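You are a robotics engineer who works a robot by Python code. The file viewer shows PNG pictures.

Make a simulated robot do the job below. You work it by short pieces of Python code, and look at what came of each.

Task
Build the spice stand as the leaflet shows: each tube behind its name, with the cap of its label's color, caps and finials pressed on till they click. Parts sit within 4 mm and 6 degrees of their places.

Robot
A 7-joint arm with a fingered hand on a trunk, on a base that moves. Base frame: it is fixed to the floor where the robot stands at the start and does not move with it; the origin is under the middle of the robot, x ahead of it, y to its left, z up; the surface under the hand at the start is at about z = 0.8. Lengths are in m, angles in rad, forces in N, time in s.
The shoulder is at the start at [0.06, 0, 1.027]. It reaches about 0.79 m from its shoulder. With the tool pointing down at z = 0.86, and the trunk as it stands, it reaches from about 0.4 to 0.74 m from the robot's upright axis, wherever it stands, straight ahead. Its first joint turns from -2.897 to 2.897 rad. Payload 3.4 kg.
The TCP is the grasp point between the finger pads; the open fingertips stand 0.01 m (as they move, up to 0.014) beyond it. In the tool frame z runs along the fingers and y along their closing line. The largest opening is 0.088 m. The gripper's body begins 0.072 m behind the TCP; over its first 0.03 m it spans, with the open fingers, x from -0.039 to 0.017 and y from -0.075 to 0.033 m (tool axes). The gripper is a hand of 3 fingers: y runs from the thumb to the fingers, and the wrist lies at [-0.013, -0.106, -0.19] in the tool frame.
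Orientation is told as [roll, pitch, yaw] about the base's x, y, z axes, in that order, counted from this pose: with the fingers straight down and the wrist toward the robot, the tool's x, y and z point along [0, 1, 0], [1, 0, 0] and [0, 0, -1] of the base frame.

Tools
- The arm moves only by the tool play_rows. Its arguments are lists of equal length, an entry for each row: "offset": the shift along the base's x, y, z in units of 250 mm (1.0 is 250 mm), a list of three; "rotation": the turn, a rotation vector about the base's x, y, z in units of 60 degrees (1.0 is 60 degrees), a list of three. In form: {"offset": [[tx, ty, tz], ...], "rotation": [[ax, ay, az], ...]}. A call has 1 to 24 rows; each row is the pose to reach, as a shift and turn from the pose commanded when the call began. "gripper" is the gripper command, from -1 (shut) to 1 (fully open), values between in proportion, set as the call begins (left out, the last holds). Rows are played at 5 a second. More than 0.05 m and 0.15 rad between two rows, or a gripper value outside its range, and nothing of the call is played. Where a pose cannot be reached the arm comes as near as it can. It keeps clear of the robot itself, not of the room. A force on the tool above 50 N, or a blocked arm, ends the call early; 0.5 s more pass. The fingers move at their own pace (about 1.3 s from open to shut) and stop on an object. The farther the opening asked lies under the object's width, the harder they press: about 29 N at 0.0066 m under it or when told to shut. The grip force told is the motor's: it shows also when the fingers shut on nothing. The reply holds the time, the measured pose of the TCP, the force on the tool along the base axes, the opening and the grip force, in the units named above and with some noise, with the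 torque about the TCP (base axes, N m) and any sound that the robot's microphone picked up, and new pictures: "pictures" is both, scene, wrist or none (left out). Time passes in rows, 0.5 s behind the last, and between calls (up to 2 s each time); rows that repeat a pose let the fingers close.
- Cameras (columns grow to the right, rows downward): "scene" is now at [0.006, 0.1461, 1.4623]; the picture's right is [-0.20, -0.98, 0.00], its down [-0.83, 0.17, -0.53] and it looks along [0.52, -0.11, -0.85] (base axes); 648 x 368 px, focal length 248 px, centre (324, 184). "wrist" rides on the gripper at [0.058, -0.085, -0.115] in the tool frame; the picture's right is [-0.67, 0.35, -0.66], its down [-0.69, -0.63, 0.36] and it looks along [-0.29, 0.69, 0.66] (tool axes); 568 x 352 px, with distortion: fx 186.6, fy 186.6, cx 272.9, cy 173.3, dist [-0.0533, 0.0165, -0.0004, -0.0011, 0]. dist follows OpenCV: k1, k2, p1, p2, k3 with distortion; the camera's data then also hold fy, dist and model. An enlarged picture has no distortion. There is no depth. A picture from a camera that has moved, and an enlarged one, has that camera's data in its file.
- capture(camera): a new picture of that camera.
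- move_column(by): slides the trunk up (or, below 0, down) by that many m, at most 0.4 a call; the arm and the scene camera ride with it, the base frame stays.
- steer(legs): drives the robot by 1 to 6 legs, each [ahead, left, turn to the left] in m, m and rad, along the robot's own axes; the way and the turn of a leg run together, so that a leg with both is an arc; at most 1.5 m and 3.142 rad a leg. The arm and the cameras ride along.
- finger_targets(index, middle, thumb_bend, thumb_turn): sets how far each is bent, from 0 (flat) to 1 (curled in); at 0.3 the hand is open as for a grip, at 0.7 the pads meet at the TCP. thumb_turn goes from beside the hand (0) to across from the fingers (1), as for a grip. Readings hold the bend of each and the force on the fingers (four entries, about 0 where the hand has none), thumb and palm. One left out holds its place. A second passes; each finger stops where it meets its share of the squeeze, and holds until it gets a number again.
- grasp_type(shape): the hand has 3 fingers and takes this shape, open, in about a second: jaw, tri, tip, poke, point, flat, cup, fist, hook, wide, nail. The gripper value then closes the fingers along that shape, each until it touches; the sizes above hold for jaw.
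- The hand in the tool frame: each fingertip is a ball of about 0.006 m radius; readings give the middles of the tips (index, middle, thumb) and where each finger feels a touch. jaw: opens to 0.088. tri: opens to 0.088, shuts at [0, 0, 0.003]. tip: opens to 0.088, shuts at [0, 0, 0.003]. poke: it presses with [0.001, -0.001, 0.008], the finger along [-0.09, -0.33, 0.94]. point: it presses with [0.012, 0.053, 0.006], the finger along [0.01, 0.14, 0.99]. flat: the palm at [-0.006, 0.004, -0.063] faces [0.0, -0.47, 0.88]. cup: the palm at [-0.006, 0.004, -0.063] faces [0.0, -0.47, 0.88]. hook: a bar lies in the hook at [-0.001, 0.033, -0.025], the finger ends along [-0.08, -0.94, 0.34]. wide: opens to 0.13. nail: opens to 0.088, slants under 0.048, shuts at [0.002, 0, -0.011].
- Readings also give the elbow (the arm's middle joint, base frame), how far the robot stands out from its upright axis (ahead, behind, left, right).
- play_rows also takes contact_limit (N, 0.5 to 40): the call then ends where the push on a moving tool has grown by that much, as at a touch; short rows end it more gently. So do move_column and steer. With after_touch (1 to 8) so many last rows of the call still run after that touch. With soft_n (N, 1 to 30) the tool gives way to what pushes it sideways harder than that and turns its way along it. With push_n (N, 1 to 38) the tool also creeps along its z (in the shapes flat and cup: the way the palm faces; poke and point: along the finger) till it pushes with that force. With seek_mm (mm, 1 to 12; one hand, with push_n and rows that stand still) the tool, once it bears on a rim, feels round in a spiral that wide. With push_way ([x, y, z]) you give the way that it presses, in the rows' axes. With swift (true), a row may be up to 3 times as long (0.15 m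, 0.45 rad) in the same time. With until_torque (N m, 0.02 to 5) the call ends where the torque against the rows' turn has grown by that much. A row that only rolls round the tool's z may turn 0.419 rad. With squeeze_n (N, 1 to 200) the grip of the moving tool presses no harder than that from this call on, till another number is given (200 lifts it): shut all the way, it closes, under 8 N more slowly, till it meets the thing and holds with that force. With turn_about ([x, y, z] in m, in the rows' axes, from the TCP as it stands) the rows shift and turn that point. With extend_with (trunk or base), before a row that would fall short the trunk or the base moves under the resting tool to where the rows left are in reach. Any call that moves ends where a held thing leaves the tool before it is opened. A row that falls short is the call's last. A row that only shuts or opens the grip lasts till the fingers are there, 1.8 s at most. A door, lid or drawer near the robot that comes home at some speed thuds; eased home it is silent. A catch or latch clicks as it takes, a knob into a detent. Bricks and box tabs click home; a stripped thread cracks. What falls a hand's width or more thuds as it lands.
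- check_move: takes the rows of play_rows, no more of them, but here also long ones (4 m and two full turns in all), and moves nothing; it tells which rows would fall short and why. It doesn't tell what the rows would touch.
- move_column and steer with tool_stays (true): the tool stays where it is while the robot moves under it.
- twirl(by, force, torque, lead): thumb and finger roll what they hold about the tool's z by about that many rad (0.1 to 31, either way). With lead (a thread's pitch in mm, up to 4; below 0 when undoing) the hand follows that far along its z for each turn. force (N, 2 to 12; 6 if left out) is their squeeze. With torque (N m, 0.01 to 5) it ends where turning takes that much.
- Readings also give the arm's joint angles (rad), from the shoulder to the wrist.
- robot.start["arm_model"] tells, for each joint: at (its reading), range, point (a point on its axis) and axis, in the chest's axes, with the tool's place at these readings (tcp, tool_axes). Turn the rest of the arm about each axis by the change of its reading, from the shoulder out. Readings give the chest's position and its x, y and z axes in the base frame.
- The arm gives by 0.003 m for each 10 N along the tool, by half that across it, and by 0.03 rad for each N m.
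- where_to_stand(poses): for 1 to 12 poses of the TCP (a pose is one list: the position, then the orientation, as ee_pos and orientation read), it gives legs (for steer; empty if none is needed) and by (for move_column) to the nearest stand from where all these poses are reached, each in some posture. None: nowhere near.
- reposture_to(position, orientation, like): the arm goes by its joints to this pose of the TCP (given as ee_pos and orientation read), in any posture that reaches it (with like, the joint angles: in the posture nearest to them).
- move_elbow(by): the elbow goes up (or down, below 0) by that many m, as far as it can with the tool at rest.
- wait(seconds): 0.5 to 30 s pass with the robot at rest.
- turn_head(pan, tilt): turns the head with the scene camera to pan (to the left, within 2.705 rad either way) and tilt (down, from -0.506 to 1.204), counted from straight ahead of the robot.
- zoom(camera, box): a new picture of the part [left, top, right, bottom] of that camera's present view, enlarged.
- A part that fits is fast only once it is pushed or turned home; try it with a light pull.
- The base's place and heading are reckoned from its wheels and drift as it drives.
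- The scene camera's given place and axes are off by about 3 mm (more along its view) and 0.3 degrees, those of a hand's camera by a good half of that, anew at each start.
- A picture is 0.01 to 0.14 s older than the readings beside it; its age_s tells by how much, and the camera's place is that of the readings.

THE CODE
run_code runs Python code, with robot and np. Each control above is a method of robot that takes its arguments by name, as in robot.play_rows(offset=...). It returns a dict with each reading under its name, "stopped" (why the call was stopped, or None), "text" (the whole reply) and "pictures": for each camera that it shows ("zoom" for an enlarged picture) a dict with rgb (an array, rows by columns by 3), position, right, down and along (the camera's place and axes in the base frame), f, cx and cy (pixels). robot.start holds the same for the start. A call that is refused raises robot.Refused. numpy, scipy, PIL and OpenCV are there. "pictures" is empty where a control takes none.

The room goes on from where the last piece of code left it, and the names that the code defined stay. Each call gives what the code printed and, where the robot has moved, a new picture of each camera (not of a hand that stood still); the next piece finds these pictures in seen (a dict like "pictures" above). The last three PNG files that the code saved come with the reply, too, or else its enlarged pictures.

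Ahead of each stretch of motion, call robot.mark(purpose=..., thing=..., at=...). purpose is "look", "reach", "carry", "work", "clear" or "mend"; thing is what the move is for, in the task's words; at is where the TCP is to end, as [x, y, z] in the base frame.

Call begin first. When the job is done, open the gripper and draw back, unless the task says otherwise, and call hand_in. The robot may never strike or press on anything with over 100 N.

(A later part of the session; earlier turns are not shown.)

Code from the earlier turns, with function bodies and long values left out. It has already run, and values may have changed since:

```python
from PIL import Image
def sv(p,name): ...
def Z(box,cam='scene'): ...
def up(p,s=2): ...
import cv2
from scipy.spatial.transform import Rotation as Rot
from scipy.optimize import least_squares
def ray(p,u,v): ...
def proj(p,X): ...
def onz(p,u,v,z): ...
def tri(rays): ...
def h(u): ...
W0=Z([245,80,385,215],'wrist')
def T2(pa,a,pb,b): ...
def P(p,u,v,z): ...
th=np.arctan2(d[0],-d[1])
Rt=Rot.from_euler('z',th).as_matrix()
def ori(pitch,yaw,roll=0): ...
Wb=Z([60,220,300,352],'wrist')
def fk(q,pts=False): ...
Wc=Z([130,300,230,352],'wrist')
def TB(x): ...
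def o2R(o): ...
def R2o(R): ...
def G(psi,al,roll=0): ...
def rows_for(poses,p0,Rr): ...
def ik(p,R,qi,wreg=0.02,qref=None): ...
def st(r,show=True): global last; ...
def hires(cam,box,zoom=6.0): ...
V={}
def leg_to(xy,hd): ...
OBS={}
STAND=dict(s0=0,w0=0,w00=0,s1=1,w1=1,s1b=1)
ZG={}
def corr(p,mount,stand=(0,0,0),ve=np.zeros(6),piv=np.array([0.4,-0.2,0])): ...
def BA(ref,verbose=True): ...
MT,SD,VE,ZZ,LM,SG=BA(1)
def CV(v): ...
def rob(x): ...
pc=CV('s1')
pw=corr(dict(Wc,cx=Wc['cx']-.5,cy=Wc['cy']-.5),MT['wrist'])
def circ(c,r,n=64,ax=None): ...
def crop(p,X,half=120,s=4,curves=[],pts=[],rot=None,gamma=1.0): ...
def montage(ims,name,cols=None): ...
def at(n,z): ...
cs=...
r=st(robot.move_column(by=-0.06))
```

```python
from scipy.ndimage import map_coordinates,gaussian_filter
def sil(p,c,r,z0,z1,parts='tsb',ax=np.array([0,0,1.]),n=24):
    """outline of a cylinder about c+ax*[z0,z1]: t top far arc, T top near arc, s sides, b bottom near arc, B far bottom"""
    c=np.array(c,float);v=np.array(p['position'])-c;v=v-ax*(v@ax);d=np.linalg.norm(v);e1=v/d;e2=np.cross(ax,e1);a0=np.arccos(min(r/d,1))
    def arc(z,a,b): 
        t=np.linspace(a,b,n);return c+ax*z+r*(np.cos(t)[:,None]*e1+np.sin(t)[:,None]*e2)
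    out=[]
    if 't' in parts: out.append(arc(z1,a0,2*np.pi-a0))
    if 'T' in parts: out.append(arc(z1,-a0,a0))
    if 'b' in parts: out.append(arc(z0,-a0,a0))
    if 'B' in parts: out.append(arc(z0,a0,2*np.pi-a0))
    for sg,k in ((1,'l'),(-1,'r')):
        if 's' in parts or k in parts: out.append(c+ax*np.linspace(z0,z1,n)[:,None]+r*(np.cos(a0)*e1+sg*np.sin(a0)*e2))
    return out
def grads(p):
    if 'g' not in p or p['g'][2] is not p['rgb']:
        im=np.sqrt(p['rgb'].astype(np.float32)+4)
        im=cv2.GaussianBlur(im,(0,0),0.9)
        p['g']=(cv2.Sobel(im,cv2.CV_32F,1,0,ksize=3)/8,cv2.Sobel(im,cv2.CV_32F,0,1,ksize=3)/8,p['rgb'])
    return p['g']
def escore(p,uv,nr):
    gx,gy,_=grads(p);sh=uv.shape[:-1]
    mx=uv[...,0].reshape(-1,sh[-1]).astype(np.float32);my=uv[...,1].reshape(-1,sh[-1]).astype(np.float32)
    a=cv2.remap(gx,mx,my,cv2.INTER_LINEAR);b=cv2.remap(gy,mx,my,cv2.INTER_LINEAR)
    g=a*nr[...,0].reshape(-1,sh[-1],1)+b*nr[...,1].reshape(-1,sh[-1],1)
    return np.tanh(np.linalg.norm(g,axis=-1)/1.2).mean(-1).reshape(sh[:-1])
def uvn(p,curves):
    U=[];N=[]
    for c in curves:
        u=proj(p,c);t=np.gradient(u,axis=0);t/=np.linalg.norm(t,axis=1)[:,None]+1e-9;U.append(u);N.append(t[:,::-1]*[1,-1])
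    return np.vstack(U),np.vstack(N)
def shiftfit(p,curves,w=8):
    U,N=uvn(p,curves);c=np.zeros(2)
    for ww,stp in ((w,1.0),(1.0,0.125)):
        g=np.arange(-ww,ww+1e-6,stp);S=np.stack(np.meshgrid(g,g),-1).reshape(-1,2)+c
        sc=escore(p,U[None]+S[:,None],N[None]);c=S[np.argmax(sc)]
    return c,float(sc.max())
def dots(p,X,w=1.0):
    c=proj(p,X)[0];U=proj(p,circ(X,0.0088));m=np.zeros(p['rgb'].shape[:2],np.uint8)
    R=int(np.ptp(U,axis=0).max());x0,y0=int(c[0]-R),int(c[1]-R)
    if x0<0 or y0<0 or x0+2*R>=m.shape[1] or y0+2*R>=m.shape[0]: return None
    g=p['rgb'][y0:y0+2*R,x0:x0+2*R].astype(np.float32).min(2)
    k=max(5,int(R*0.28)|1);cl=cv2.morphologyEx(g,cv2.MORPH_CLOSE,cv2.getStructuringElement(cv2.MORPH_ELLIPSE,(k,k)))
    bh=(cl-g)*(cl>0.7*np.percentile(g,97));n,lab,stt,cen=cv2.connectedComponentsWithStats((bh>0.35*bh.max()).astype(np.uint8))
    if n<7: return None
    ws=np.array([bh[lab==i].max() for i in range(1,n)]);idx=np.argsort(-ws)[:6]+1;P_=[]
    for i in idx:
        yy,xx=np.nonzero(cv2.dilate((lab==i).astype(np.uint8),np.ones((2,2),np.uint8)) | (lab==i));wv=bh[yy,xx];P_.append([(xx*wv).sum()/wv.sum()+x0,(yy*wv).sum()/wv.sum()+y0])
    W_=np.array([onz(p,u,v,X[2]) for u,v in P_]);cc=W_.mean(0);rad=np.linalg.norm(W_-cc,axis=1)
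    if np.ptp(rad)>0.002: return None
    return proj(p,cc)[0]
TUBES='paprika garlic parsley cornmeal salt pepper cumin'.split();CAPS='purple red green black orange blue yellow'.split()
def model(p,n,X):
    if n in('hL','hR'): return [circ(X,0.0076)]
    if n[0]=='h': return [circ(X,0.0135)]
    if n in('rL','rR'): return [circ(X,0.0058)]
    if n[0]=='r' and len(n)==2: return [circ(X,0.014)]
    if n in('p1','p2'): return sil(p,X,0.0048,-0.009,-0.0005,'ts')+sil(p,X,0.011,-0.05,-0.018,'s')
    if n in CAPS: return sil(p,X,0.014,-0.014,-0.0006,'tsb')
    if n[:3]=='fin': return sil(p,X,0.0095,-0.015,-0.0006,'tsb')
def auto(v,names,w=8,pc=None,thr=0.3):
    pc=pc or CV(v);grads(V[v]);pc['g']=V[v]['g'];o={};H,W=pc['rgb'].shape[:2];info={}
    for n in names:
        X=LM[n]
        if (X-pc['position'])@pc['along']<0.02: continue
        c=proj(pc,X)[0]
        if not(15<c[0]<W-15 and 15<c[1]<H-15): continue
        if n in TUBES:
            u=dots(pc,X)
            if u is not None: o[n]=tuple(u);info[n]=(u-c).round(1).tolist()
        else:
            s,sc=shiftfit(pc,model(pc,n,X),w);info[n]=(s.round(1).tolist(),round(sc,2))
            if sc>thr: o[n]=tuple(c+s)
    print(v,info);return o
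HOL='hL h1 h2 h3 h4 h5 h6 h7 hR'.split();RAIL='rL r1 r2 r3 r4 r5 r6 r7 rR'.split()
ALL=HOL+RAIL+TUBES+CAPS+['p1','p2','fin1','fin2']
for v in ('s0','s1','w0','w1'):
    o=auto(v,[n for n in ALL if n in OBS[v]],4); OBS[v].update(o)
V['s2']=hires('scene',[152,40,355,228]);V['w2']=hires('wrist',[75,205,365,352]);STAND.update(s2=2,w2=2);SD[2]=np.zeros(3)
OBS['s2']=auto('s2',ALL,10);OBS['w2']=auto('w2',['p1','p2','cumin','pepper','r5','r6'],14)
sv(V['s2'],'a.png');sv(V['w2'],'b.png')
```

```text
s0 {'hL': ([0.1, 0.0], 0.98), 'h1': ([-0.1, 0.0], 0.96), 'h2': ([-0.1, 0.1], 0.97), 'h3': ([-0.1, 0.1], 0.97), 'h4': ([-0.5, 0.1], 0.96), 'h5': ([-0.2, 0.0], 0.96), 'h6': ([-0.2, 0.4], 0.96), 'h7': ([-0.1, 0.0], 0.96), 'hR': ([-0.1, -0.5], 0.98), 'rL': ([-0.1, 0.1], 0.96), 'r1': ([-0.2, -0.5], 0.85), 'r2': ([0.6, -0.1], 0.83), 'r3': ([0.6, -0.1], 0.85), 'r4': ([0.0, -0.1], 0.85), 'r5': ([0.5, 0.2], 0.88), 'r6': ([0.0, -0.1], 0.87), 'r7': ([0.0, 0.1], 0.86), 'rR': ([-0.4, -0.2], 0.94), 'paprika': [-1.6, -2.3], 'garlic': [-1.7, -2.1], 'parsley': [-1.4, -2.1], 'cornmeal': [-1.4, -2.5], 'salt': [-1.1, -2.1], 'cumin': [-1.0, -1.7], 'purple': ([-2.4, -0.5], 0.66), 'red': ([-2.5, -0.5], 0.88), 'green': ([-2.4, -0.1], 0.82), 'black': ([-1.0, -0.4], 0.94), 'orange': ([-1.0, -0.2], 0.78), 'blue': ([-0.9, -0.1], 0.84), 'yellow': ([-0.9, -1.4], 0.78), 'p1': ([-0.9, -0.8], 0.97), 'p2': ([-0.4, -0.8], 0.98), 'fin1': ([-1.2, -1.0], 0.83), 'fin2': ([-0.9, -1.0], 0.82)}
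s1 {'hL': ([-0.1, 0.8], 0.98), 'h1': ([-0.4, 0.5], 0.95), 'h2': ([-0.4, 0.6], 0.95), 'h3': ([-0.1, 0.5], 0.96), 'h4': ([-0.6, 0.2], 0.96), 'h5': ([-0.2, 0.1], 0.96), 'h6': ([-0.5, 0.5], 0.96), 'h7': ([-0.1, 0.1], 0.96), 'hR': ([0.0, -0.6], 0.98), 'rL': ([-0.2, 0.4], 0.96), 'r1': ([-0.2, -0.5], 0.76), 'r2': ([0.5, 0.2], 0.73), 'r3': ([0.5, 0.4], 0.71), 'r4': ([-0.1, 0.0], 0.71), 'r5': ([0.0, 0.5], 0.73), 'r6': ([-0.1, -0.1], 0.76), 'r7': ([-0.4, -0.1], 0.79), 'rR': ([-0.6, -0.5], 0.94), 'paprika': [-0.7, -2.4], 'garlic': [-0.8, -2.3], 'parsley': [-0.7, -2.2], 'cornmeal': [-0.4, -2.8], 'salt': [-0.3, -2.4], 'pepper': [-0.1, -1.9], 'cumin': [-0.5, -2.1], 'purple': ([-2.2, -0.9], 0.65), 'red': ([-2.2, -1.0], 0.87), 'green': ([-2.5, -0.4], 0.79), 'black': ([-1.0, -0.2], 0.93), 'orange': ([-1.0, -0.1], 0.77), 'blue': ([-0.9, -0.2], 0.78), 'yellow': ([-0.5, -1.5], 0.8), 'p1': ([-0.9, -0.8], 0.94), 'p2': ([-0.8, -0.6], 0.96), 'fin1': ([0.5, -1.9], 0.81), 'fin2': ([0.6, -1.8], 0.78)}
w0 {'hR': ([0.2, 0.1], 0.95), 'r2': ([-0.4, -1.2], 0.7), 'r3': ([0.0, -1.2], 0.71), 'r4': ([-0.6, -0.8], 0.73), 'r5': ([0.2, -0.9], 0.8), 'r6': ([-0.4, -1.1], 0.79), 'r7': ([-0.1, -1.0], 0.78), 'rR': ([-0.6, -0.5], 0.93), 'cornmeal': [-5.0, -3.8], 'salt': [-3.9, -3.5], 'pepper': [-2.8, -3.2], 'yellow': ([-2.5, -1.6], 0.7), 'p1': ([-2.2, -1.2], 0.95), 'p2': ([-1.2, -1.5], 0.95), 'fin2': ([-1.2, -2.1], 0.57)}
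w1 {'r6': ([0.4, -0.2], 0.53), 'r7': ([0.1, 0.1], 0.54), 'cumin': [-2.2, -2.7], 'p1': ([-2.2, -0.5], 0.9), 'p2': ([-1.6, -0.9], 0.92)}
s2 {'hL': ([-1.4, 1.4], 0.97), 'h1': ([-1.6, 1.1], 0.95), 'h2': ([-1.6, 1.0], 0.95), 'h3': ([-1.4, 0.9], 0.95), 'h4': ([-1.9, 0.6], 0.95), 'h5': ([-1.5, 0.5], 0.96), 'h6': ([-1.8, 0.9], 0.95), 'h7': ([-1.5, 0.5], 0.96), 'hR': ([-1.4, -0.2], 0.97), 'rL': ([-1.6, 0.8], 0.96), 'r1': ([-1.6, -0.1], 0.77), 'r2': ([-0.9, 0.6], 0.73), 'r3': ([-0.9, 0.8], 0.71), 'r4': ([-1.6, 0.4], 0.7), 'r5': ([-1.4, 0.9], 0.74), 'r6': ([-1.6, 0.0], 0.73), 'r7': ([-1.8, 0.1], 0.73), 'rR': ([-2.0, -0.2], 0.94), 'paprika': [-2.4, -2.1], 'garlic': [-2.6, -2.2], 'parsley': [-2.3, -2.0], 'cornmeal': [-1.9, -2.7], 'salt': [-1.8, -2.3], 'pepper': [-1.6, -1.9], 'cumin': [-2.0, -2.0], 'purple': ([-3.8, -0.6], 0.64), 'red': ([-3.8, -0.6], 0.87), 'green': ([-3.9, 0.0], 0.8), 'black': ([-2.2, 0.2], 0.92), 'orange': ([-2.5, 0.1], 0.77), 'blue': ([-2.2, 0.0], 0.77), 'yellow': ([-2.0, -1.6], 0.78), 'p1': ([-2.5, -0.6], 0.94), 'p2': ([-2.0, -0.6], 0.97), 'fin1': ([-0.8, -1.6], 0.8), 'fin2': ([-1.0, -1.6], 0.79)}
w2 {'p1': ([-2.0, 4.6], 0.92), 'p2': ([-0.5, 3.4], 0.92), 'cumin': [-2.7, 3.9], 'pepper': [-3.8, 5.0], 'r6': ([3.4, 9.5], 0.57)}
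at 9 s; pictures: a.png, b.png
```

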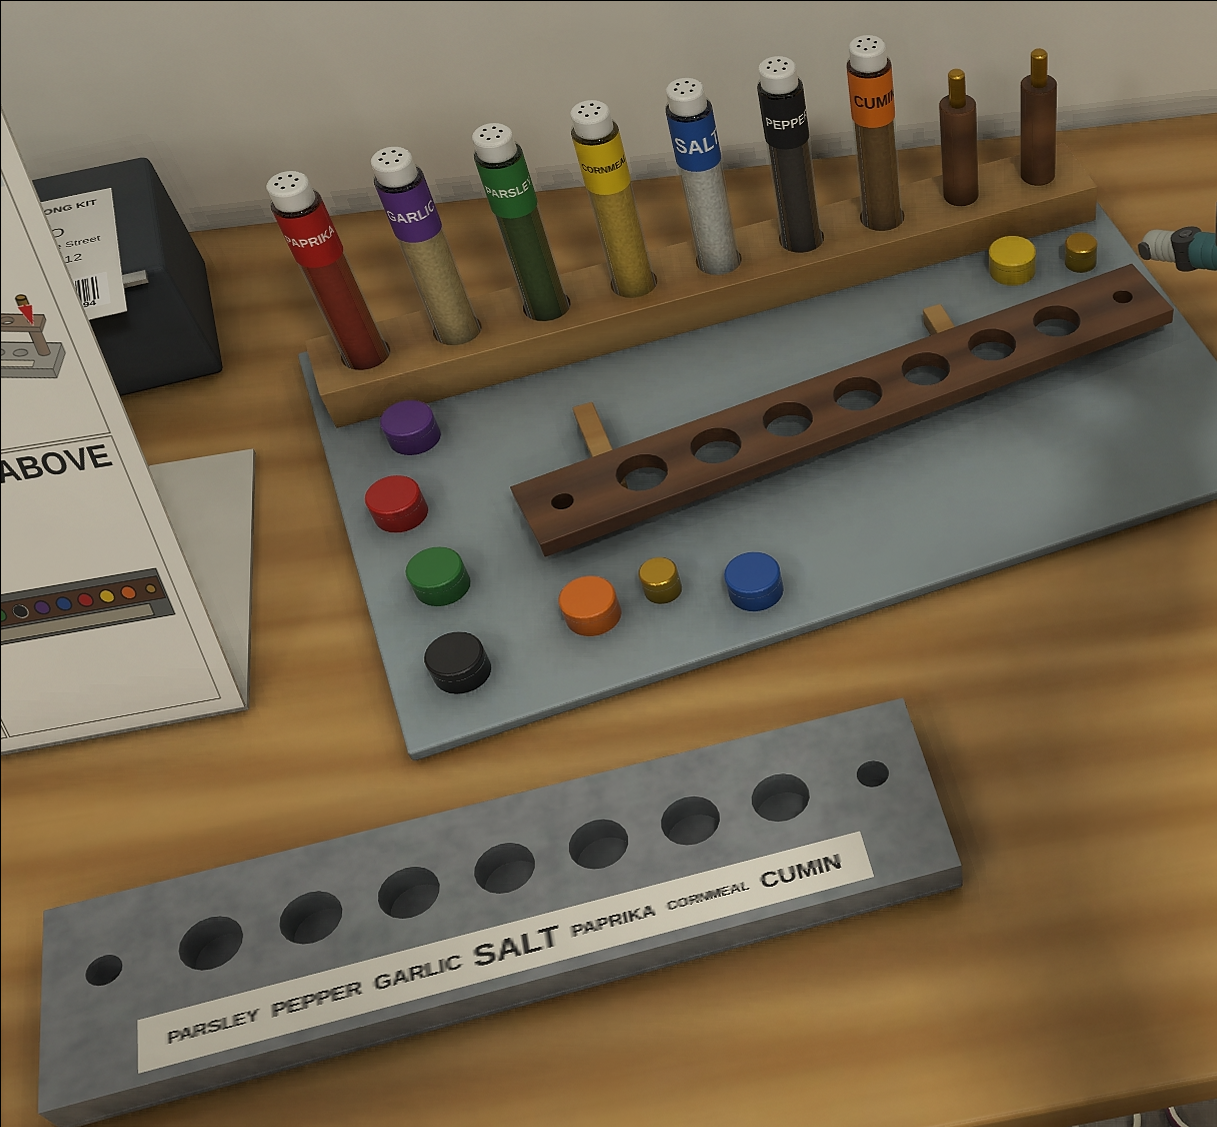

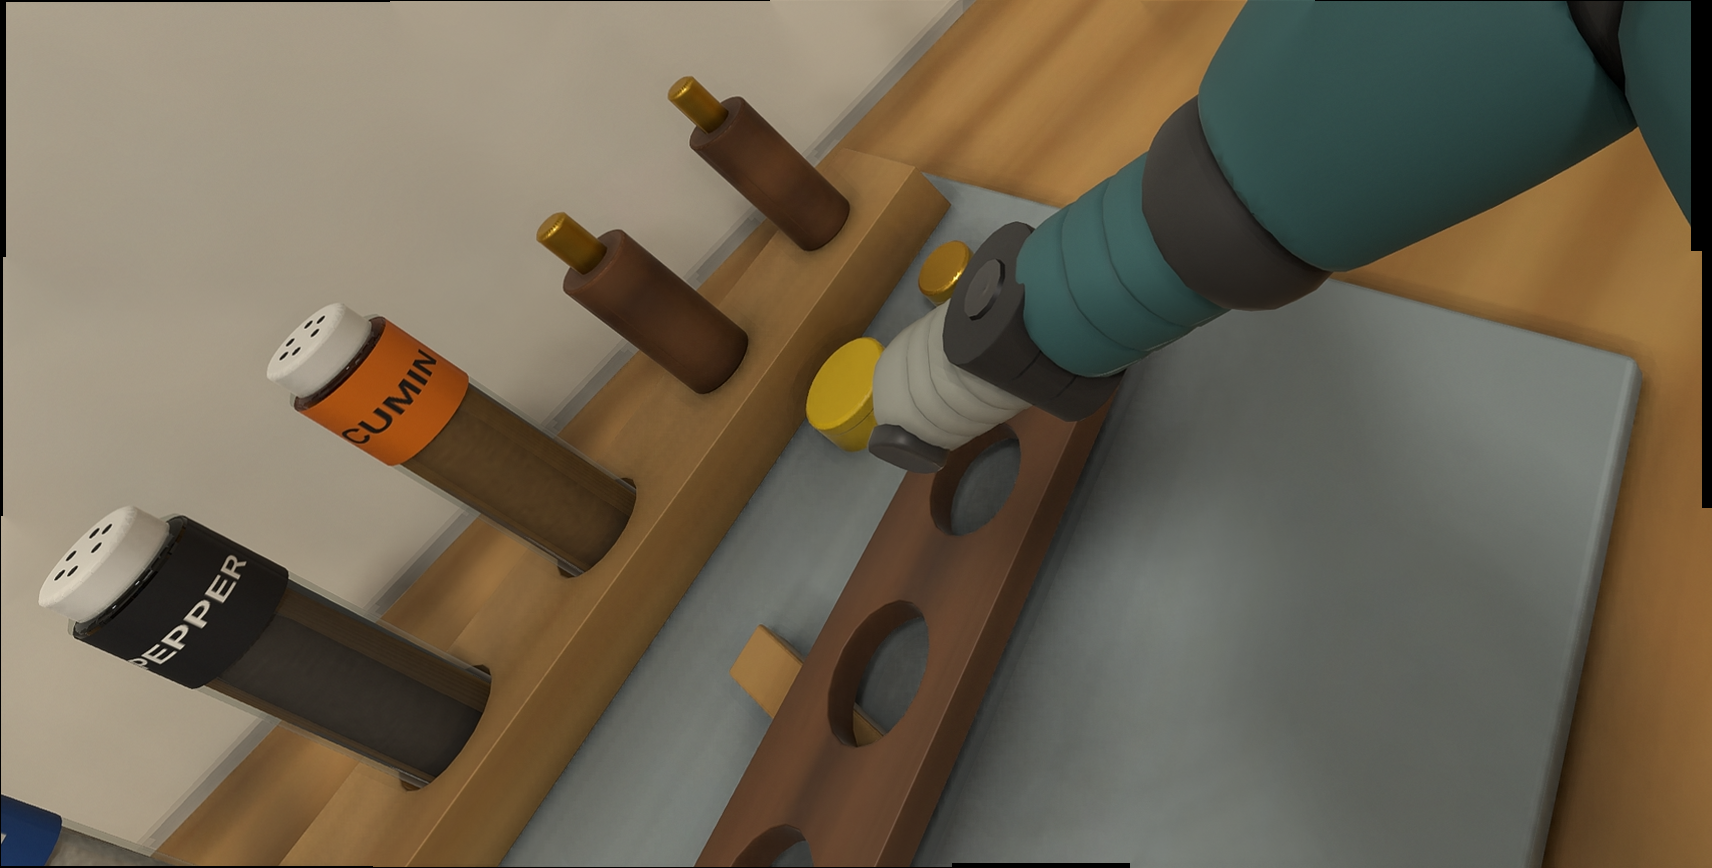

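```python
OBS['s0'].pop('pepper');OBS['w0'].pop('cumin');OBS['w1'].pop('pepper')
for n in ('garlic','parsley','cumin','red','green'): OBS['w00'].pop(n)
OBS['w2']['matNR']=(1636,360)
MT,SD,VE,ZZ,LM,SG=BA(2)
for n in ('p1','p2','hL','hR'): print(n,LM[n],SG[4][n])
from scipy.spatial.transform import Slerp
def cur(): return np.array(last['ee_pos']),o2R(last['orientation'])
def path(wps,p0,R0_,vmax=0.04,wmax=0.13,blend=0.03,ease=True,nmin=1):
    """smooth rows through way points [(p,R)..], corners rounded, eased at both ends"""
    Ps=[p0]+[np.array(w[0],float) for w in wps];Rs=[R0_]+[w[1] for w in wps]
    seg=[max(np.linalg.norm(Ps[i+1]-Ps[i])/vmax,Rot.from_matrix(Rs[i+1]@Rs[i].T).magnitude()/wmax,1e-3) for i in range(len(wps))]
    s=np.r_[0,np.cumsum(seg)];M=max(200,int(s[-1]*60));ss=np.linspace(0,s[-1],M)
    P_=np.stack([np.interp(ss,s,np.array(Ps)[:,k]) for k in range(3)],1);Q=Slerp(s,Rot.from_matrix(Rs))(ss).as_quat()
    for i in range(1,M):
        if Q[i]@Q[i-1]<0: Q[i]*=-1
    k=min(int(blend/vmax/s[-1]*M/2),M//3)
    if len(wps)>1 and k>0:
        def sm(A):
            B=np.vstack([2*A[0]-A[k:0:-1],A,2*A[-1]-A[-2:-k-2:-1]]);return np.stack([np.convolve(B[:,j],np.ones(2*k+1)/(2*k+1),'valid') for j in range(A.shape[1])],1)
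        P_=sm(P_);Q=sm(Q)
    n=max(nmin,int(np.ceil(s[-1]+(1.2 if ease and s[-1]>0.3 else 0))))
    if ease and n>=3:
        v=np.ones(n);v[0]=0.55;v[-1]=0.3;v[-2]=min(v[-2],0.75);u=np.cumsum(v)/v.sum()
    else: u=np.arange(1,n+1)/n
    idx=np.round(u*(M-1)).astype(int)
    return [(P_[i],Rot.from_quat(Q[i]).as_matrix()) for i in idx]
def check(wps,**kw):
    p0,Rr_=cur();ps=path(wps,p0,Rr_,**kw)
    if len(ps)>24: ps=[ps[i] for i in np.round(np.linspace(0,len(ps)-1,24)).astype(int)]
    r=robot.check_move(**rows_for(ps,p0,Rr_));print(len(ps),'rows:',r['text'].split('\n')[0]);return r
def go(wps,vmax=0.04,wmax=0.13,blend=0.03,ease=True,nmin=1,hold=0,show=True,base=None,**kw):
    p0,Rr_=base or cur();ps=path(wps,p0,Rr_,vmax,wmax,blend,ease,nmin);ps+=[ps[-1]]*hold
    while ps:
        chunk,ps=ps[:24],ps[24:]
        r=robot.play_rows(**rows_for(chunk,p0,Rr_),**kw);p0,Rr_=chunk[-1]
        st(r,show and (not ps or bool(r['stopped'])))
        if r['stopped']: break
    go.cmd=(p0,Rr_)
    return r
Rp=G(50,72);gp=at('p2',0.879)
pre=gp-0.045*Rp[:,2]+[0,0,0.004]
check([(pre,Rp),(gp,Rp),(gp+[0,0,0.03],Rp)])
chs=np.array(last['chest position']);Hd=last['robot x, y, heading'][2];Rh=Rot.from_euler('z',Hd).as_matrix()
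def ikw(p,R,qi=None,dz=0):
    chs=np.array(last['chest position'])+[0,0,dz];Rh=Rot.from_euler('z',last['robot x, y, heading'][2]).as_matrix()
    q,e,er=ik(Rh.T@(p-chs),Rh.T@R,np.array(last['joint angles']) if qi is None else qi);pts=fk(q,True)[2]@Rh.T+chs
    return q,e,er,pts
for p,R in [(pre,Rp),(gp,Rp)]+[(at('hR',0.868),G(ps_,72)) for ps_ in (60,90,110,125,140)]+[(at('hL',0.868),G(ps_,72)) for ps_ in (50,70,90,110)]:
    q,e,er,pts=ikw(p,R);print(q.round(2),round(e,4),round(er,3),pts[3],pts[5])
```

```text
mount {'scene': array([-0.0006, -0.0001, -0.0042, -0.0045,  0.0021, -0.0094]), 'wrist': array([-0.0004, -0.0008,  0.0019,  0.0015, -0.0015,  0.0018])} 
 sig {'scene': array([0.0016, 0.0015, 0.0034, 0.0016, 0.0016, 0.0023]), 'wrist': array([0.001 , 0.0013, 0.0028, 0.0018, 0.0016, 0.0021])}
stands {2: array([0., 0., 0.]), 0: array([-0.0034, -0.    , -0.0015]), 1: array([-0.001 ,  0.0002,  0.    ])}
z {'base': np.float64(0.8249), 'cap': np.float64(0.8256), 'fin': np.float64(0.826), 'mat': np.float64(0.8096), 'post': np.float64(0.9132), 'rail': np.float64(0.8328), 'tube': np.float64(0.9418)} {'base': np.float64(0.0019), 'cap': np.float64(0.002), 'fin': np.float64(0.0021), 'mat': np.float64(0.002), 'post': np.float64(0.0019), 'rail': np.float64(0.0019), 'tube': np.float64(0.0018)}
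s0 rms 0.56 ve [-0.0002 -0.0001  0.0001 -0.0001 -0.0005 -0.0003] {}
s1 rms 0.48 ve [ 0.0001 -0.0002  0.0002  0.      0.0006 -0.0001] {}
w0 rms 0.84 ve [ 0.0003  0.      0.      0.0002  0.0004 -0.0004] {'rc4': array([ 2.3, -1.3])}
w1 rms 0.68 ve [ 0.      0.0001 -0.0002 -0.0005  0.0001  0.0004] {}
w00 rms 1.0 ve [-0.     -0.      0.0001  0.0001 -0.0005 -0.0003] {}
s2 rms 0.13 ve [ 0.0001  0.0002 -0.0003 -0.0002  0.      0.    ] {}
w2 rms 0.35 ve [-0.0003 -0.0002  0.0002  0.0004 -0.0003  0.0007] {}
p1 [1.1514 0.1262 0.9132] [0.0038 0.0014 0.0019]
p2 [1.1826 0.0842 0.9132] [0.004  0.0014 0.0019]
hL [0.5485 0.3609 0.8249] [0.0026 0.0021 0.0019]
hR [0.7244 0.0624 0.8249] [0.0025 0.001  0.0019]
9 rows: every row is in reach
[ 0.06  1.06 -0.01  1.01  0.54 -0.29  0.9 ] 0.0 0.0 [ 0.6842 -0.1213  1.0626] [ 0.9554 -0.0218  0.9435]
[ 0.03  1.4   0.02  0.44  1.45 -0.19 -0.05] 0.0001 0.0 [ 0.698  -0.1072  0.9761] [0.9828 0.011  0.9256]
[-0.59  0.36  0.16  2.57  0.95 -1.26  1.14] 0.0284 0.105 [ 0.5164 -0.0988  1.198 ] [0.5398 0.0005 0.9026]
[ 0.02  0.36 -0.02  2.57 -0.66 -1.16  1.54] 0.0279 0.104 [ 0.5687 -0.1593  1.1986] [ 0.6628 -0.1227  0.9029]
[ 0.16  0.33 -0.01  2.51 -1.08 -1.17  1.65] 0.0 0.0 [ 0.5684 -0.1771  1.2017] [ 0.688  -0.1471  0.9146]
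[ 0.2   0.44 -0.03  2.3  -1.43 -1.25  1.79] 0.0 0.0 [ 0.5939 -0.1768  1.1876] [ 0.7434 -0.1494  0.9146]
[ 0.19  0.56 -0.03  2.07 -1.69 -1.37  1.9 ] 0.0 0.0 [ 0.6188 -0.1703  1.1687] [ 0.7976 -0.1372  0.9146]
[-1.23  1.02  0.21  1.22  1.62 -1.52  0.46] 0.0 0.0 [0.429  0.0313 1.0741] [0.3488 0.2878 0.9146]
[-1.12  0.8   0.24  1.65  1.32 -1.24  0.62] 0.0 0.0 [0.4539 0.0028 1.1247] [0.3859 0.2239 0.9146]
[-0.98  0.66  0.23  1.91  0.87 -0.99  0.82] 0.0 0.0 [ 0.4794 -0.0228  1.1524] [0.4426 0.1765 0.9146]
[-0.81  0.6   0.2   2.01  0.24 -0.81  1.14] 0.0 0.0 [ 0.5079 -0.0395  1.162 ] [0.512  0.1514 0.9146]
at 9 s; pictures: scene, wrist
```

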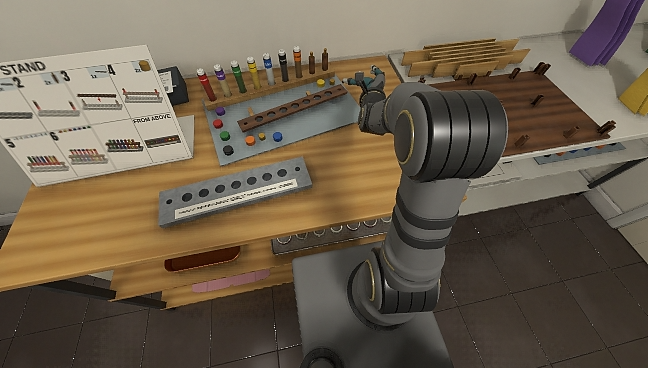

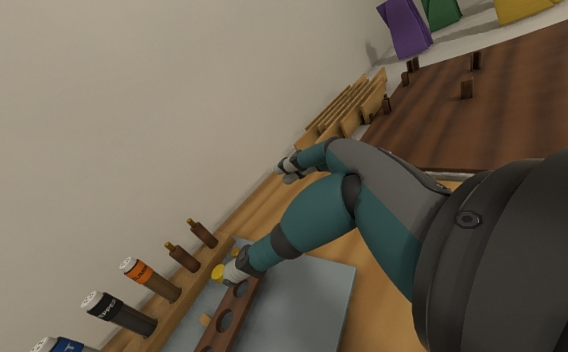

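```python
def gv(w): return float(np.clip(w/0.044-1,-1,1))
Rp=G(50,74);gp=at('p2',0.879);pre=gp-0.045*Rp[:,2]
robot.mark(purpose='reach',thing='first post',at=list(gp))
r=go([(pre,Rp)],gripper=gv(0.042))
print(pre,R2o(Rp),r['fingertips'],r['bend'])
V['w3']=hires('wrist',[140,130,370,310]);V['s3']=hires('scene',[270,40,378,101]);STAND.update(w3=2,s3=2)
sv(V['w3'],'a.png');up(V['s3']).save('b.png')
o=auto('w3',['p1','p2'],16);o2=auto('s3',['p1','p2','cumin','pepper'],8)
```

```text
t: 10.5 | stopped: None | ee_pos: [1.1561, 0.0522, 0.8917] | orientation: [1.292, 0.001, -0.701] | force: [-0.6, -0.6, 0.2] | moment: [0.01, 0.01, 0.04] | finger_gap: 0.0404 | finger_force: 0.0 | finger forces: [0.1, 0.0, 0.1, 0.1, 0.0, 0.1] | joint angles: [0.035, 1.089, -0.061, 1.005, 0.447, -0.321, 1.061] | chest position: [0.3995, -0.2301, 0.9663] | robot x, y, heading: [0.3982, -0.2327, 0.422]
   >> joints allow a turn about the tool's z of: [0.873, -1.222]
[1.1548 0.0511 0.8914] [ 1.2915  0.     -0.6981] [[0.0055, 0.0267, 0.0039], [-0.0086, 0.0281, 0.0035], [0.0004, -0.027, 0.003]] [0.51, 0.51, 0.52, 1.0]
w3 {'p1': ([17.0, -4.2], 0.59), 'p2': ([9.4, 0.2], 0.68)}
s3 {'p1': ([-0.2, -0.4], 0.95), 'p2': ([-0.1, -0.6], 0.8), 'cumin': [-0.1, -0.5]}
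at 11 s; pictures: scene, wrist, a.png, b.png
```

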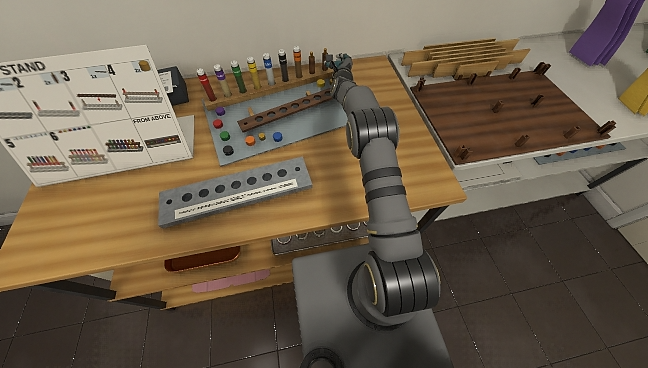

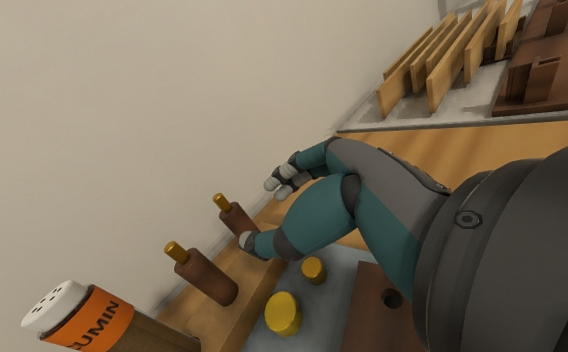

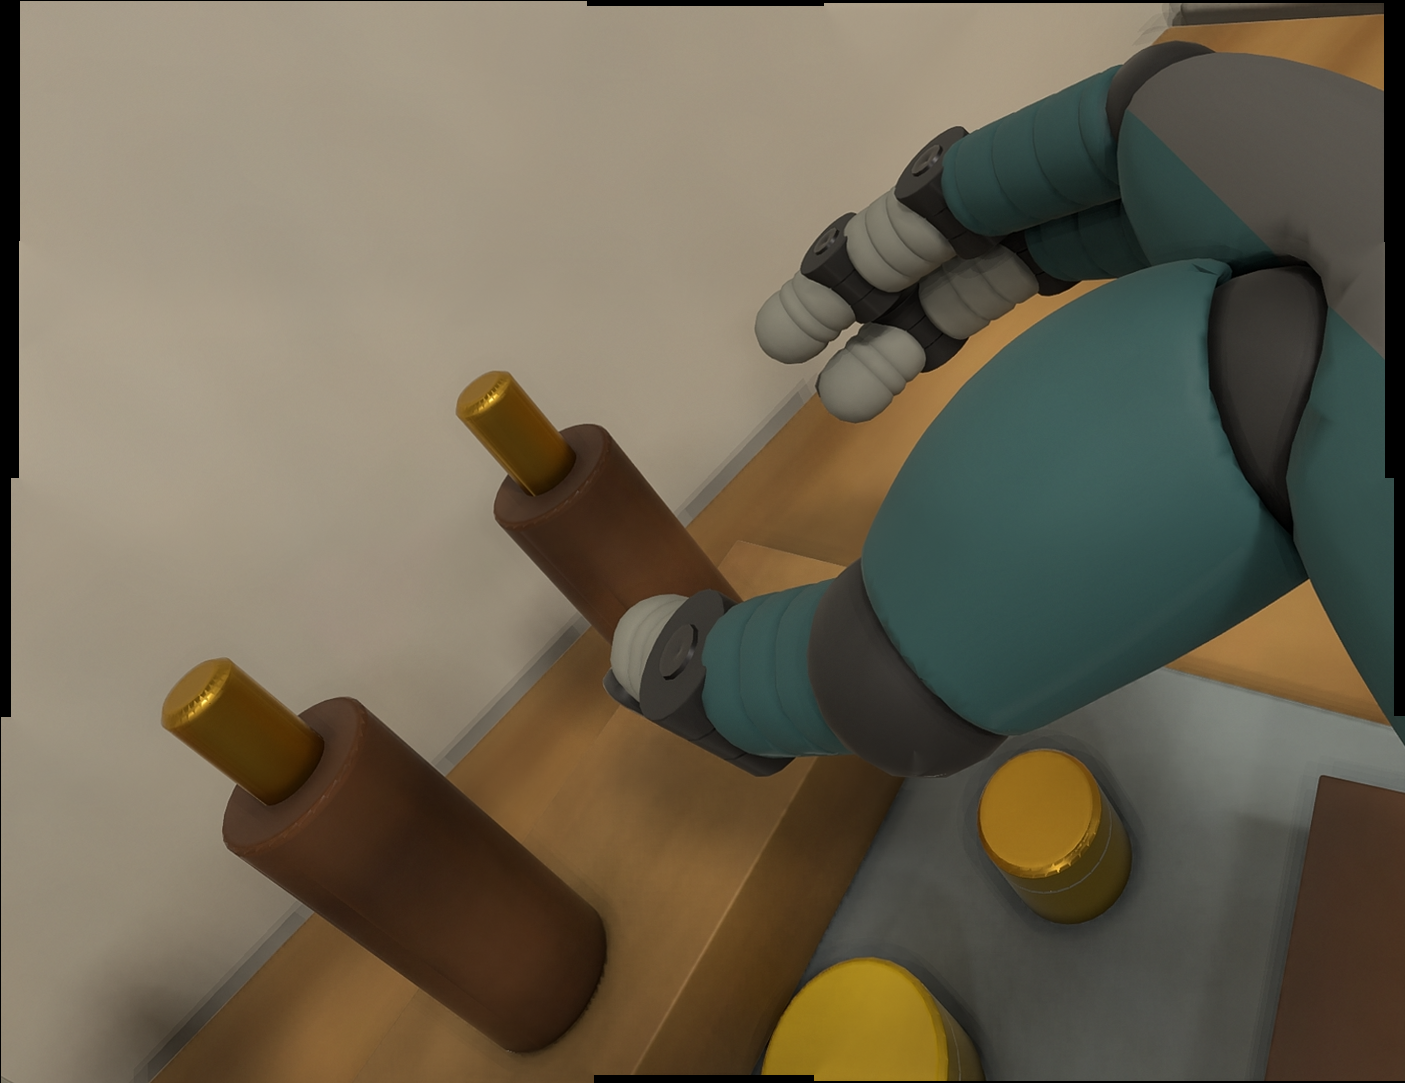

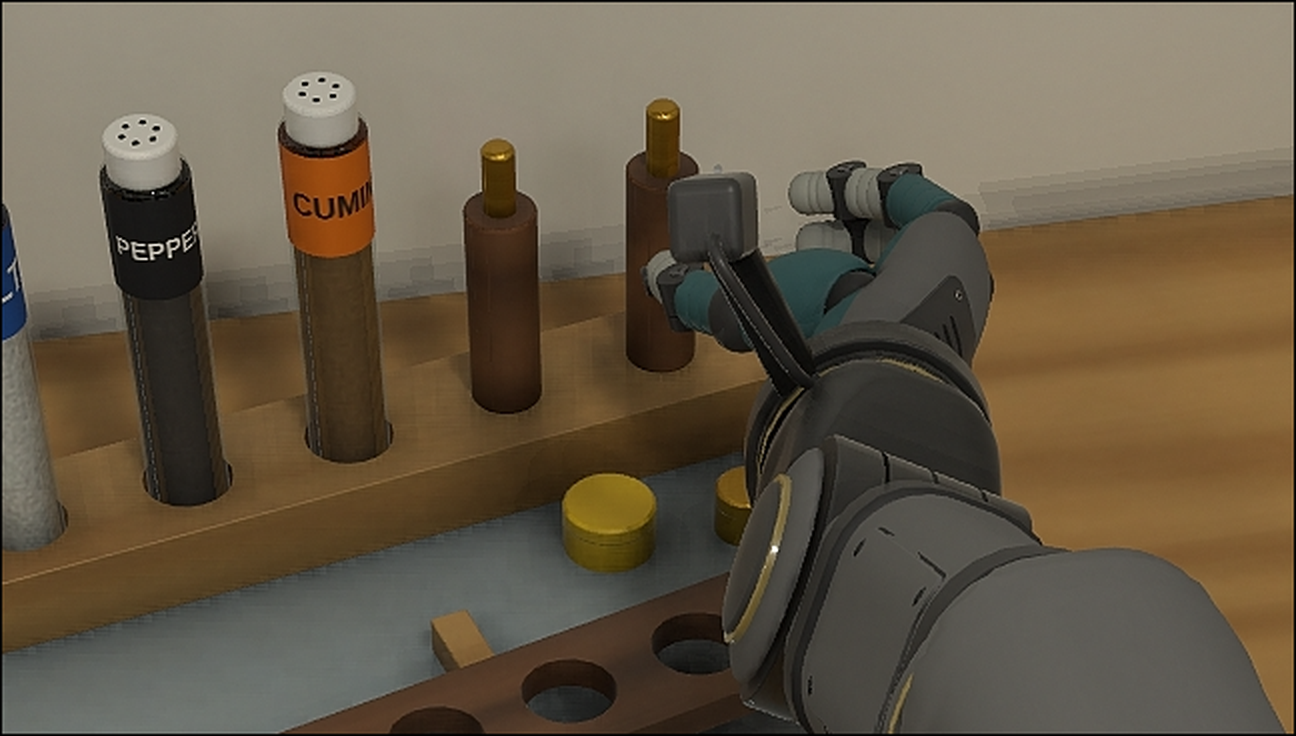

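```python
def tool_of(v):
    p,R=cur();V[v]['ee']=(p,R);V[v]['tips']=np.array(last['fingertips'])
tool_of('w3');tool_of('s3')
p,R=cur();w=V['w3'];Rc=np.array([w['right'],w['down'],w['along']]).T
print('cam in tool',R.T@(w['position']-p),'\n',(R.T@Rc).T)
w=robot.start['pictures']['wrist'];p_=np.array(robot.start['ee_pos']);R_=o2R(robot.start['orientation']);Rc=np.array([w['right'],w['down'],w['along']]).T
print('cam in tool',R_.T@(w['position']-p_),'\n',(R_.T@Rc).T)
tips=p+V['w3']['tips']@R.T
for v in ('w3','s3'): print(v,proj(CV(v),tips),proj(V[v],tips))
o=auto('w3',['p1','p2','fin2'],25)
pc=CV('w3');cs=[]
for n in ('p1','p2'): cs+=model(pc,n,LM[n])
def ball(p,X,r):
    d=X-p['position'];return circ(X,r,ax=d/np.linalg.norm(d))
cs+=[ball(pc,t,0.006) for t in tips]
montage([crop(pc,(560,560),(430,330),1.6,cs)],'a.png')
pc=CV('s3');montage([crop(pc,tips[0],(110,70),6,[ball(pc,t,0.006) for t in tips])],'b.png')
```

```text
cam in tool [ 0.0571 -0.0851 -0.1155] 
 [[-0.6693  0.3494 -0.6558]
 [-0.6864 -0.6286  0.3656]
 [-0.2845  0.6949  0.6606]]
cam in tool [ 0.0589 -0.0851 -0.1171] 
 [[-0.6689  0.3479 -0.6569]
 [-0.6856 -0.63    0.3647]
 [-0.2871  0.6943  0.66  ]]
w3 [[783.6708 320.9269]
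 [847.9315 373.0187]
 [656.4066 639.3124]] [[779.6094 313.4521]
 [843.1428 365.2354]
 [652.9655 625.4847]]
s3 [[404.909   95.2316]
 [409.9823 119.4992]
 [334.7544 136.7708]] [[400.0311  98.9926]
 [405.3584 123.2585]
 [330.0768 141.2111]]
w3 {'p1': ([17.0, -4.2], 0.59), 'p2': ([9.4, 0.2], 0.68), 'fin2': ([4.9, -4.2], 0.52)}
at 11 s; pictures: a.png, b.png
```

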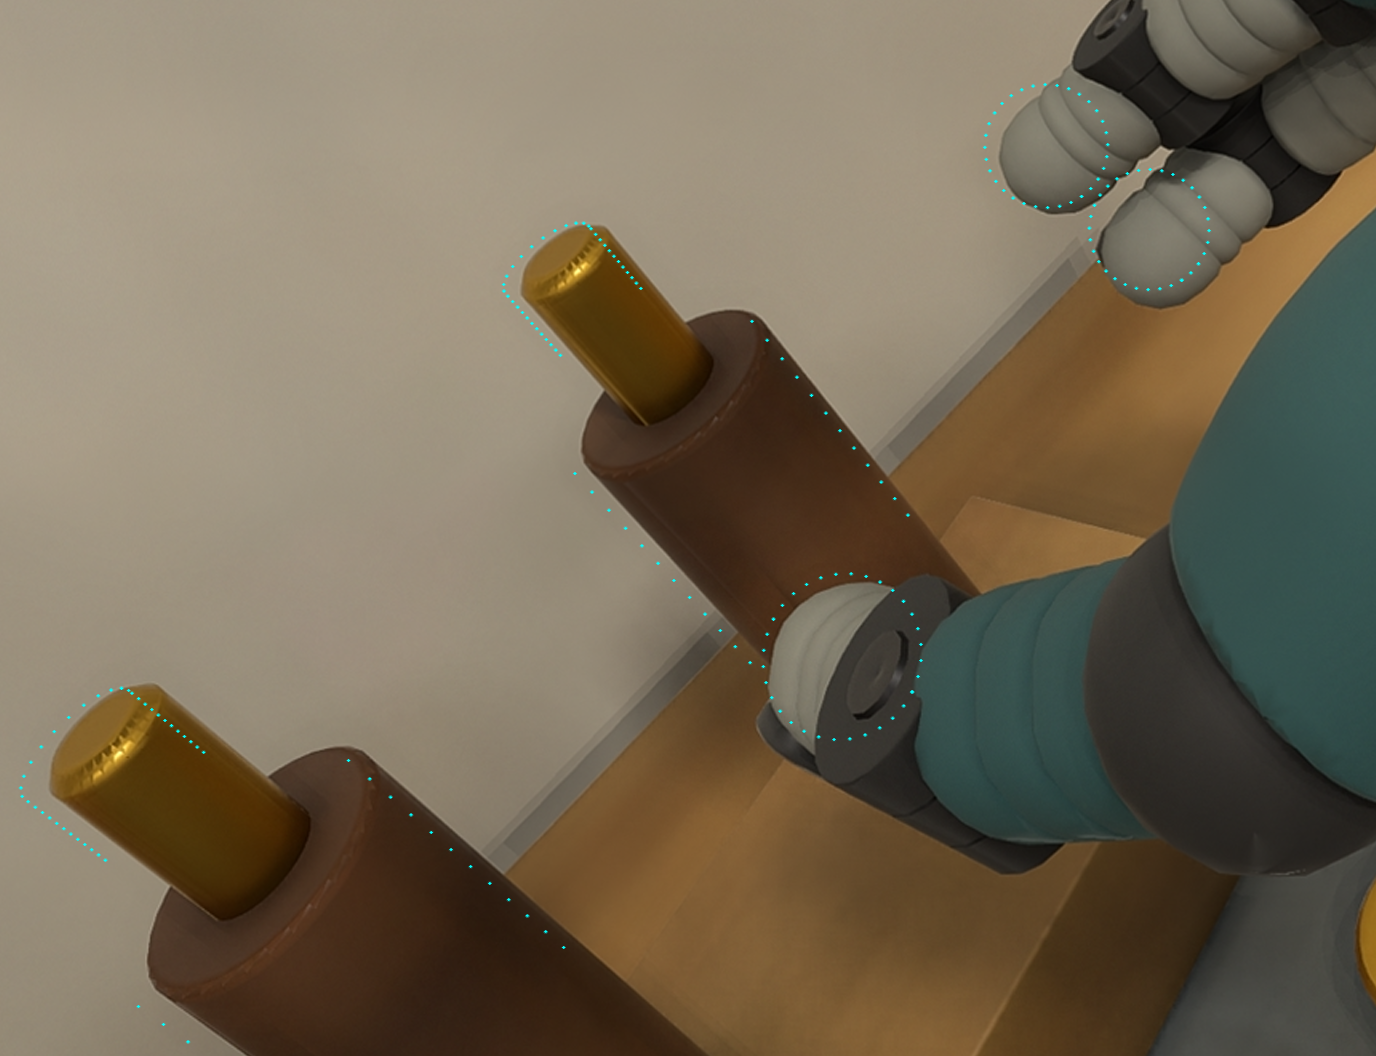

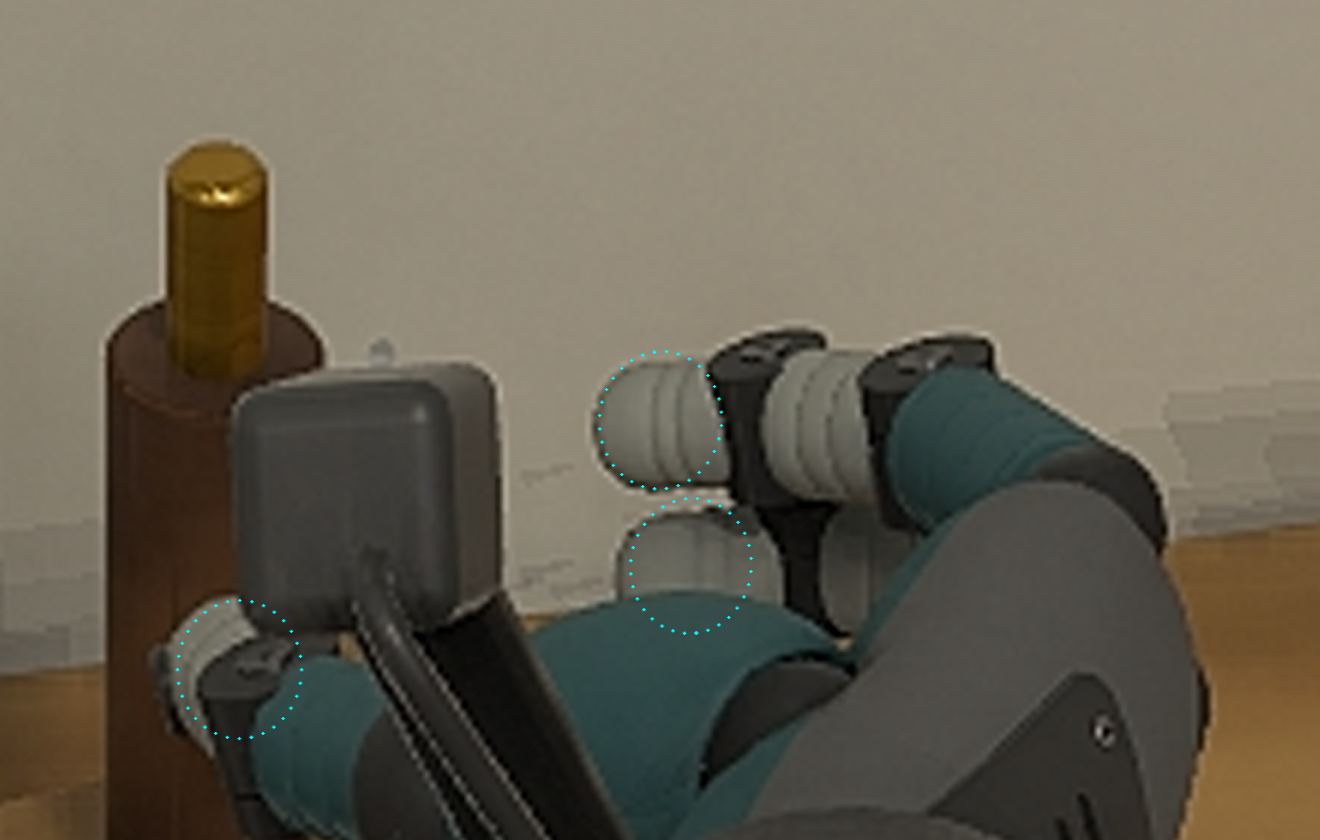

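```python
CM=[]
def addcm(r,w):
    p=np.array(r['ee_pos']);R=o2R(r['orientation']);Rc=np.array([w['right'],w['down'],w['along']]).T
    CM.append((R.T@(np.array(w['position'])-p),R.T@Rc))
addcm(robot.start,robot.start['pictures']['wrist']);addcm(last,V['w3'])
addcm(dict(ee_pos=[0.5989,-0.0792,1.03],orientation=[1.309,-0.002,-1.186]),V['w0']);addcm(dict(ee_pos=[0.9618,-0.0654,1.0305],orientation=[1.308,-0.002,-0.761]),V['w1']);addcm(dict(ee_pos=[0.98,-0.0606,0.9696],orientation=[1.309,-0.001,-0.766]),V['w2'])
print(np.array([c[0] for c in CM]))
def cam_mount():
    t=np.clip(np.mean([c[0] for c in CM],0),np.array([0.058,-0.085,-0.115])-0.0005,np.array([0.058,-0.085,-0.115])+0.0005)
    return t,Rot.from_matrix([c[1] for c in CM]).mean().as_matrix()
def tool_from(w):
    t,Rm=cam_mount();Rc=Rot.from_matrix(np.array([w['right'],w['down'],w['along']]).T).as_matrix();R=Rc@Rm.T
    return np.array(w['position'])-R@t,R
_cur={}
def cur():
    if _cur.get('r') is not last:
        w=robot.capture(camera='wrist')['pictures']['wrist']
        pr_=np.array(last['ee_pos']);p,R=tool_from(w)
        if np.linalg.norm(p-pr_)<0.003: addcm(last,w)
        else: print('cur: camera and reading differ',p-pr_)
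        _cur.update(r=last,v=tool_from(w))
    return _cur['v'][0].copy(),_cur['v'][1].copy()
print(tool_from(V['w3']))
KP={}
p,R=tool_from(V['w3']);tips=p+np.array([[0.005,0.027,0.0037],[-0.0088,0.0277,0.0037]])@R.T
KP['w3']=[(tips[0],(791,326),4),(tips[1],(855,385),4)]
KP['s3']=[(tips[0],(404.2,96.2),1.0)]
OBS['w3']=o;OBS['s3']=o2
def BA(ref,verbose=True,views=None):
    views=views or list(OBS)
    names=sorted({n for v in views for n in OBS[v]});stands=sorted({STAND[v] for v in views}-{ref});zs=sorted({ZG[n] for n in names if n in ZG})
    X0={}
    for n in names:
        rs=[ray(V[v],*OBS[v][n]) for v in views if n in OBS[v]]
        X0[n]=LM[n] if n in LM else (tri(rs)[0] if len(rs)>1 else rs[0][0]+rs[0][1]*0.5)
    def unpack(x):
        i=12;mt=dict(scene=x[:6],wrist=x[6:12]);sd={ref:np.zeros(3)}
        for s in stands: sd[s]=x[i:i+3];i+=3
        ve={}
        for v in views: ve[v]=x[i:i+6];i+=6
        zz={}
        for g in zs: zz[g]=x[i];i+=1
        X={}
        for n in names: X[n]=x[i:i+3];i+=3
        return mt,sd,ve,zz,X
    def res(x,det=False):
        mt,sd,ve,zz,X=unpack(x);out=[];D={}
        for v in views:
            pc=corr(V[v],mt[V[v]['cam']],sd[STAND[v]],ve[v]);ns=list(OBS[v]);D[v]={}
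            if ns:
                e=proj(pc,np.array([X[n] for n in ns]))-np.array([OBS[v][n] for n in ns]);D[v]=dict(zip(ns,e))
                dist=np.linalg.norm(np.array([X0[n] for n in ns])-pc['position'],axis=1)
                out.append((e/np.hypot(0.5 if V[v]['cam']=='scene' else 0.8,0.00015*pc['f']/dist)[:,None]).ravel())
            out.append(ve[v]/np.array([.0003]*3+[.0007]*3))
            if v in KP:
                pk=corr(V[v],mt[V[v]['cam']],(0,0,0),ve[v]*(V[v]['cam']=='scene'))
                for k,(Xk,uv,sg) in enumerate(KP[v]):
                    e=proj(pk,Xk)[0]-uv;out.append(e/sg);D[v]['kp%d'%k]=e
        out.append(mt['scene']/np.array([.003,.003,.005,.005,.005,.005]));out.append(mt['wrist']/np.array([.0018,.0018,.003,.003,.003,.003]))
        for s in stands: out.append(sd[s]/np.array([.02,.02,.03]))
        out.append(np.array([(X[n][2]-zz[ZG[n]])/0.0002 for n in names if n in ZG]))
        out.append(np.concatenate([(X[n]-X0[n])/0.05 for n in names]))
        return D if det else np.concatenate(out)
    x0=np.r_[MT['scene'],MT['wrist'],np.zeros(3*len(stands)+6*len(views)),[np.mean([X0[n][2] for n in names if ZG.get(n)==g]) for g in zs],np.concatenate([X0[n] for n in names])]
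    s=least_squares(res,x0,x_scale=0.001,max_nfev=8);s=least_squares(res,s.x,x_scale=0.001,loss='soft_l1',f_scale=2,max_nfev=12)
    mt,sd,ve,zz,X=unpack(s.x);D=res(s.x,True)
    cov=np.linalg.pinv(s.jac.T@s.jac);sg=unpack(np.sqrt(np.diag(cov)))
    if verbose:
        print('mount',mt,'\n sig',sg[0]);print('stands',sd);print('z',{k:round(float(v),4) for k,v in zz.items()},{k:round(float(v),4) for k,v in sg[3].items()})
        for v in views: print(v,'rms',np.sqrt(np.mean([e@e for e in D[v].values()])).round(2),'ve',ve[v],{n:e.round(1) for n,e in D[v].items() if np.linalg.norm(e)>2.5})
    return mt,sd,ve,zz,X,sg
MT,SD,VE,ZZ,LM,SG=BA(2)
for n in ('p1','p2','hL','hR'): print(n,LM[n],SG[4][n])
```

```text
[[ 0.0589 -0.0851 -0.1171]
 [ 0.0571 -0.0851 -0.1155]
 [ 0.0595 -0.0852 -0.1147]
 [ 0.0581 -0.0853 -0.1142]
 [ 0.0595 -0.0869 -0.1152]]
(array([1.1562, 0.0516, 0.8906]), array([[ 0.177 ,  0.7649,  0.6193],
       [ 0.2107, -0.6441,  0.7353],
       [ 0.9614,  0.0003, -0.2752]]))
mount {'scene': array([-0.0001, -0.0016, -0.0031, -0.0054,  0.0032, -0.0097]), 'wrist': array([-0.0006, -0.0009,  0.0056,  0.002 , -0.0004,  0.0008])} 
 sig {'scene': array([0.0012, 0.0011, 0.0021, 0.001 , 0.0011, 0.0013]), 'wrist': array([0.0004, 0.0005, 0.0022, 0.001 , 0.001 , 0.0012])}
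stands {2: array([0., 0., 0.]), 0: array([-0.004 ,  0.0013, -0.0013]), 1: array([-0.0011,  0.0001, -0.0002])}
z {'base': 0.8222, 'cap': 0.8226, 'fin': 0.8229, 'mat': 0.8068, 'post': 0.9102, 'rail': 0.8298, 'tube': 0.939} {'base': 0.0015, 'cap': 0.0015, 'fin': 0.0015, 'mat': 0.0015, 'post': 0.0014, 'rail': 0.0015, 'tube': 0.0014}
s0 rms 0.57 ve [-0.0002 -0.0001  0.0001  0.0003 -0.0006 -0.0003] {}
s1 rms 0.51 ve [ 0.0001 -0.0001  0.0002  0.0002  0.0004 -0.0001] {}
w0 rms 0.81 ve [ 0.0004 -0.      0.      0.0002  0.0004 -0.0004] {'rc4': array([ 2.3, -1.3])}
w1 rms 0.67 ve [ 0.0001  0.0002 -0.0002 -0.0005  0.0003  0.0002] {}
w00 rms 0.98 ve [-0.0001  0.      0.0001 -0.     -0.0009 -0.0002] {}
s2 rms 0.13 ve [ 0.0001  0.0002 -0.0003 -0.0002  0.0001  0.0001] {}
w2 rms 0.46 ve [-0.     -0.0002  0.0004  0.0005  0.0003  0.0004] {}
w3 rms 1.73 ve [-0.0004  0.     -0.0003 -0.0001 -0.0003  0.0001] {'kp0': array([2.4, 1.2])}
s3 rms 0.53 ve [ 0.      0.      0.     -0.0003  0.0001  0.0001] {}
p1 [1.1564 0.126  0.9102] [0.0021 0.0005 0.0014]
p2 [1.1877 0.0839 0.9103] [0.0023 0.0005 0.0014]
hL [0.5508 0.3613 0.8223] [0.0018 0.001  0.0015]
hR [0.7273 0.0619 0.8223] [0.0018 0.0006 0.0015]
at 11 s; pictures: none, as the robot has not moved
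```

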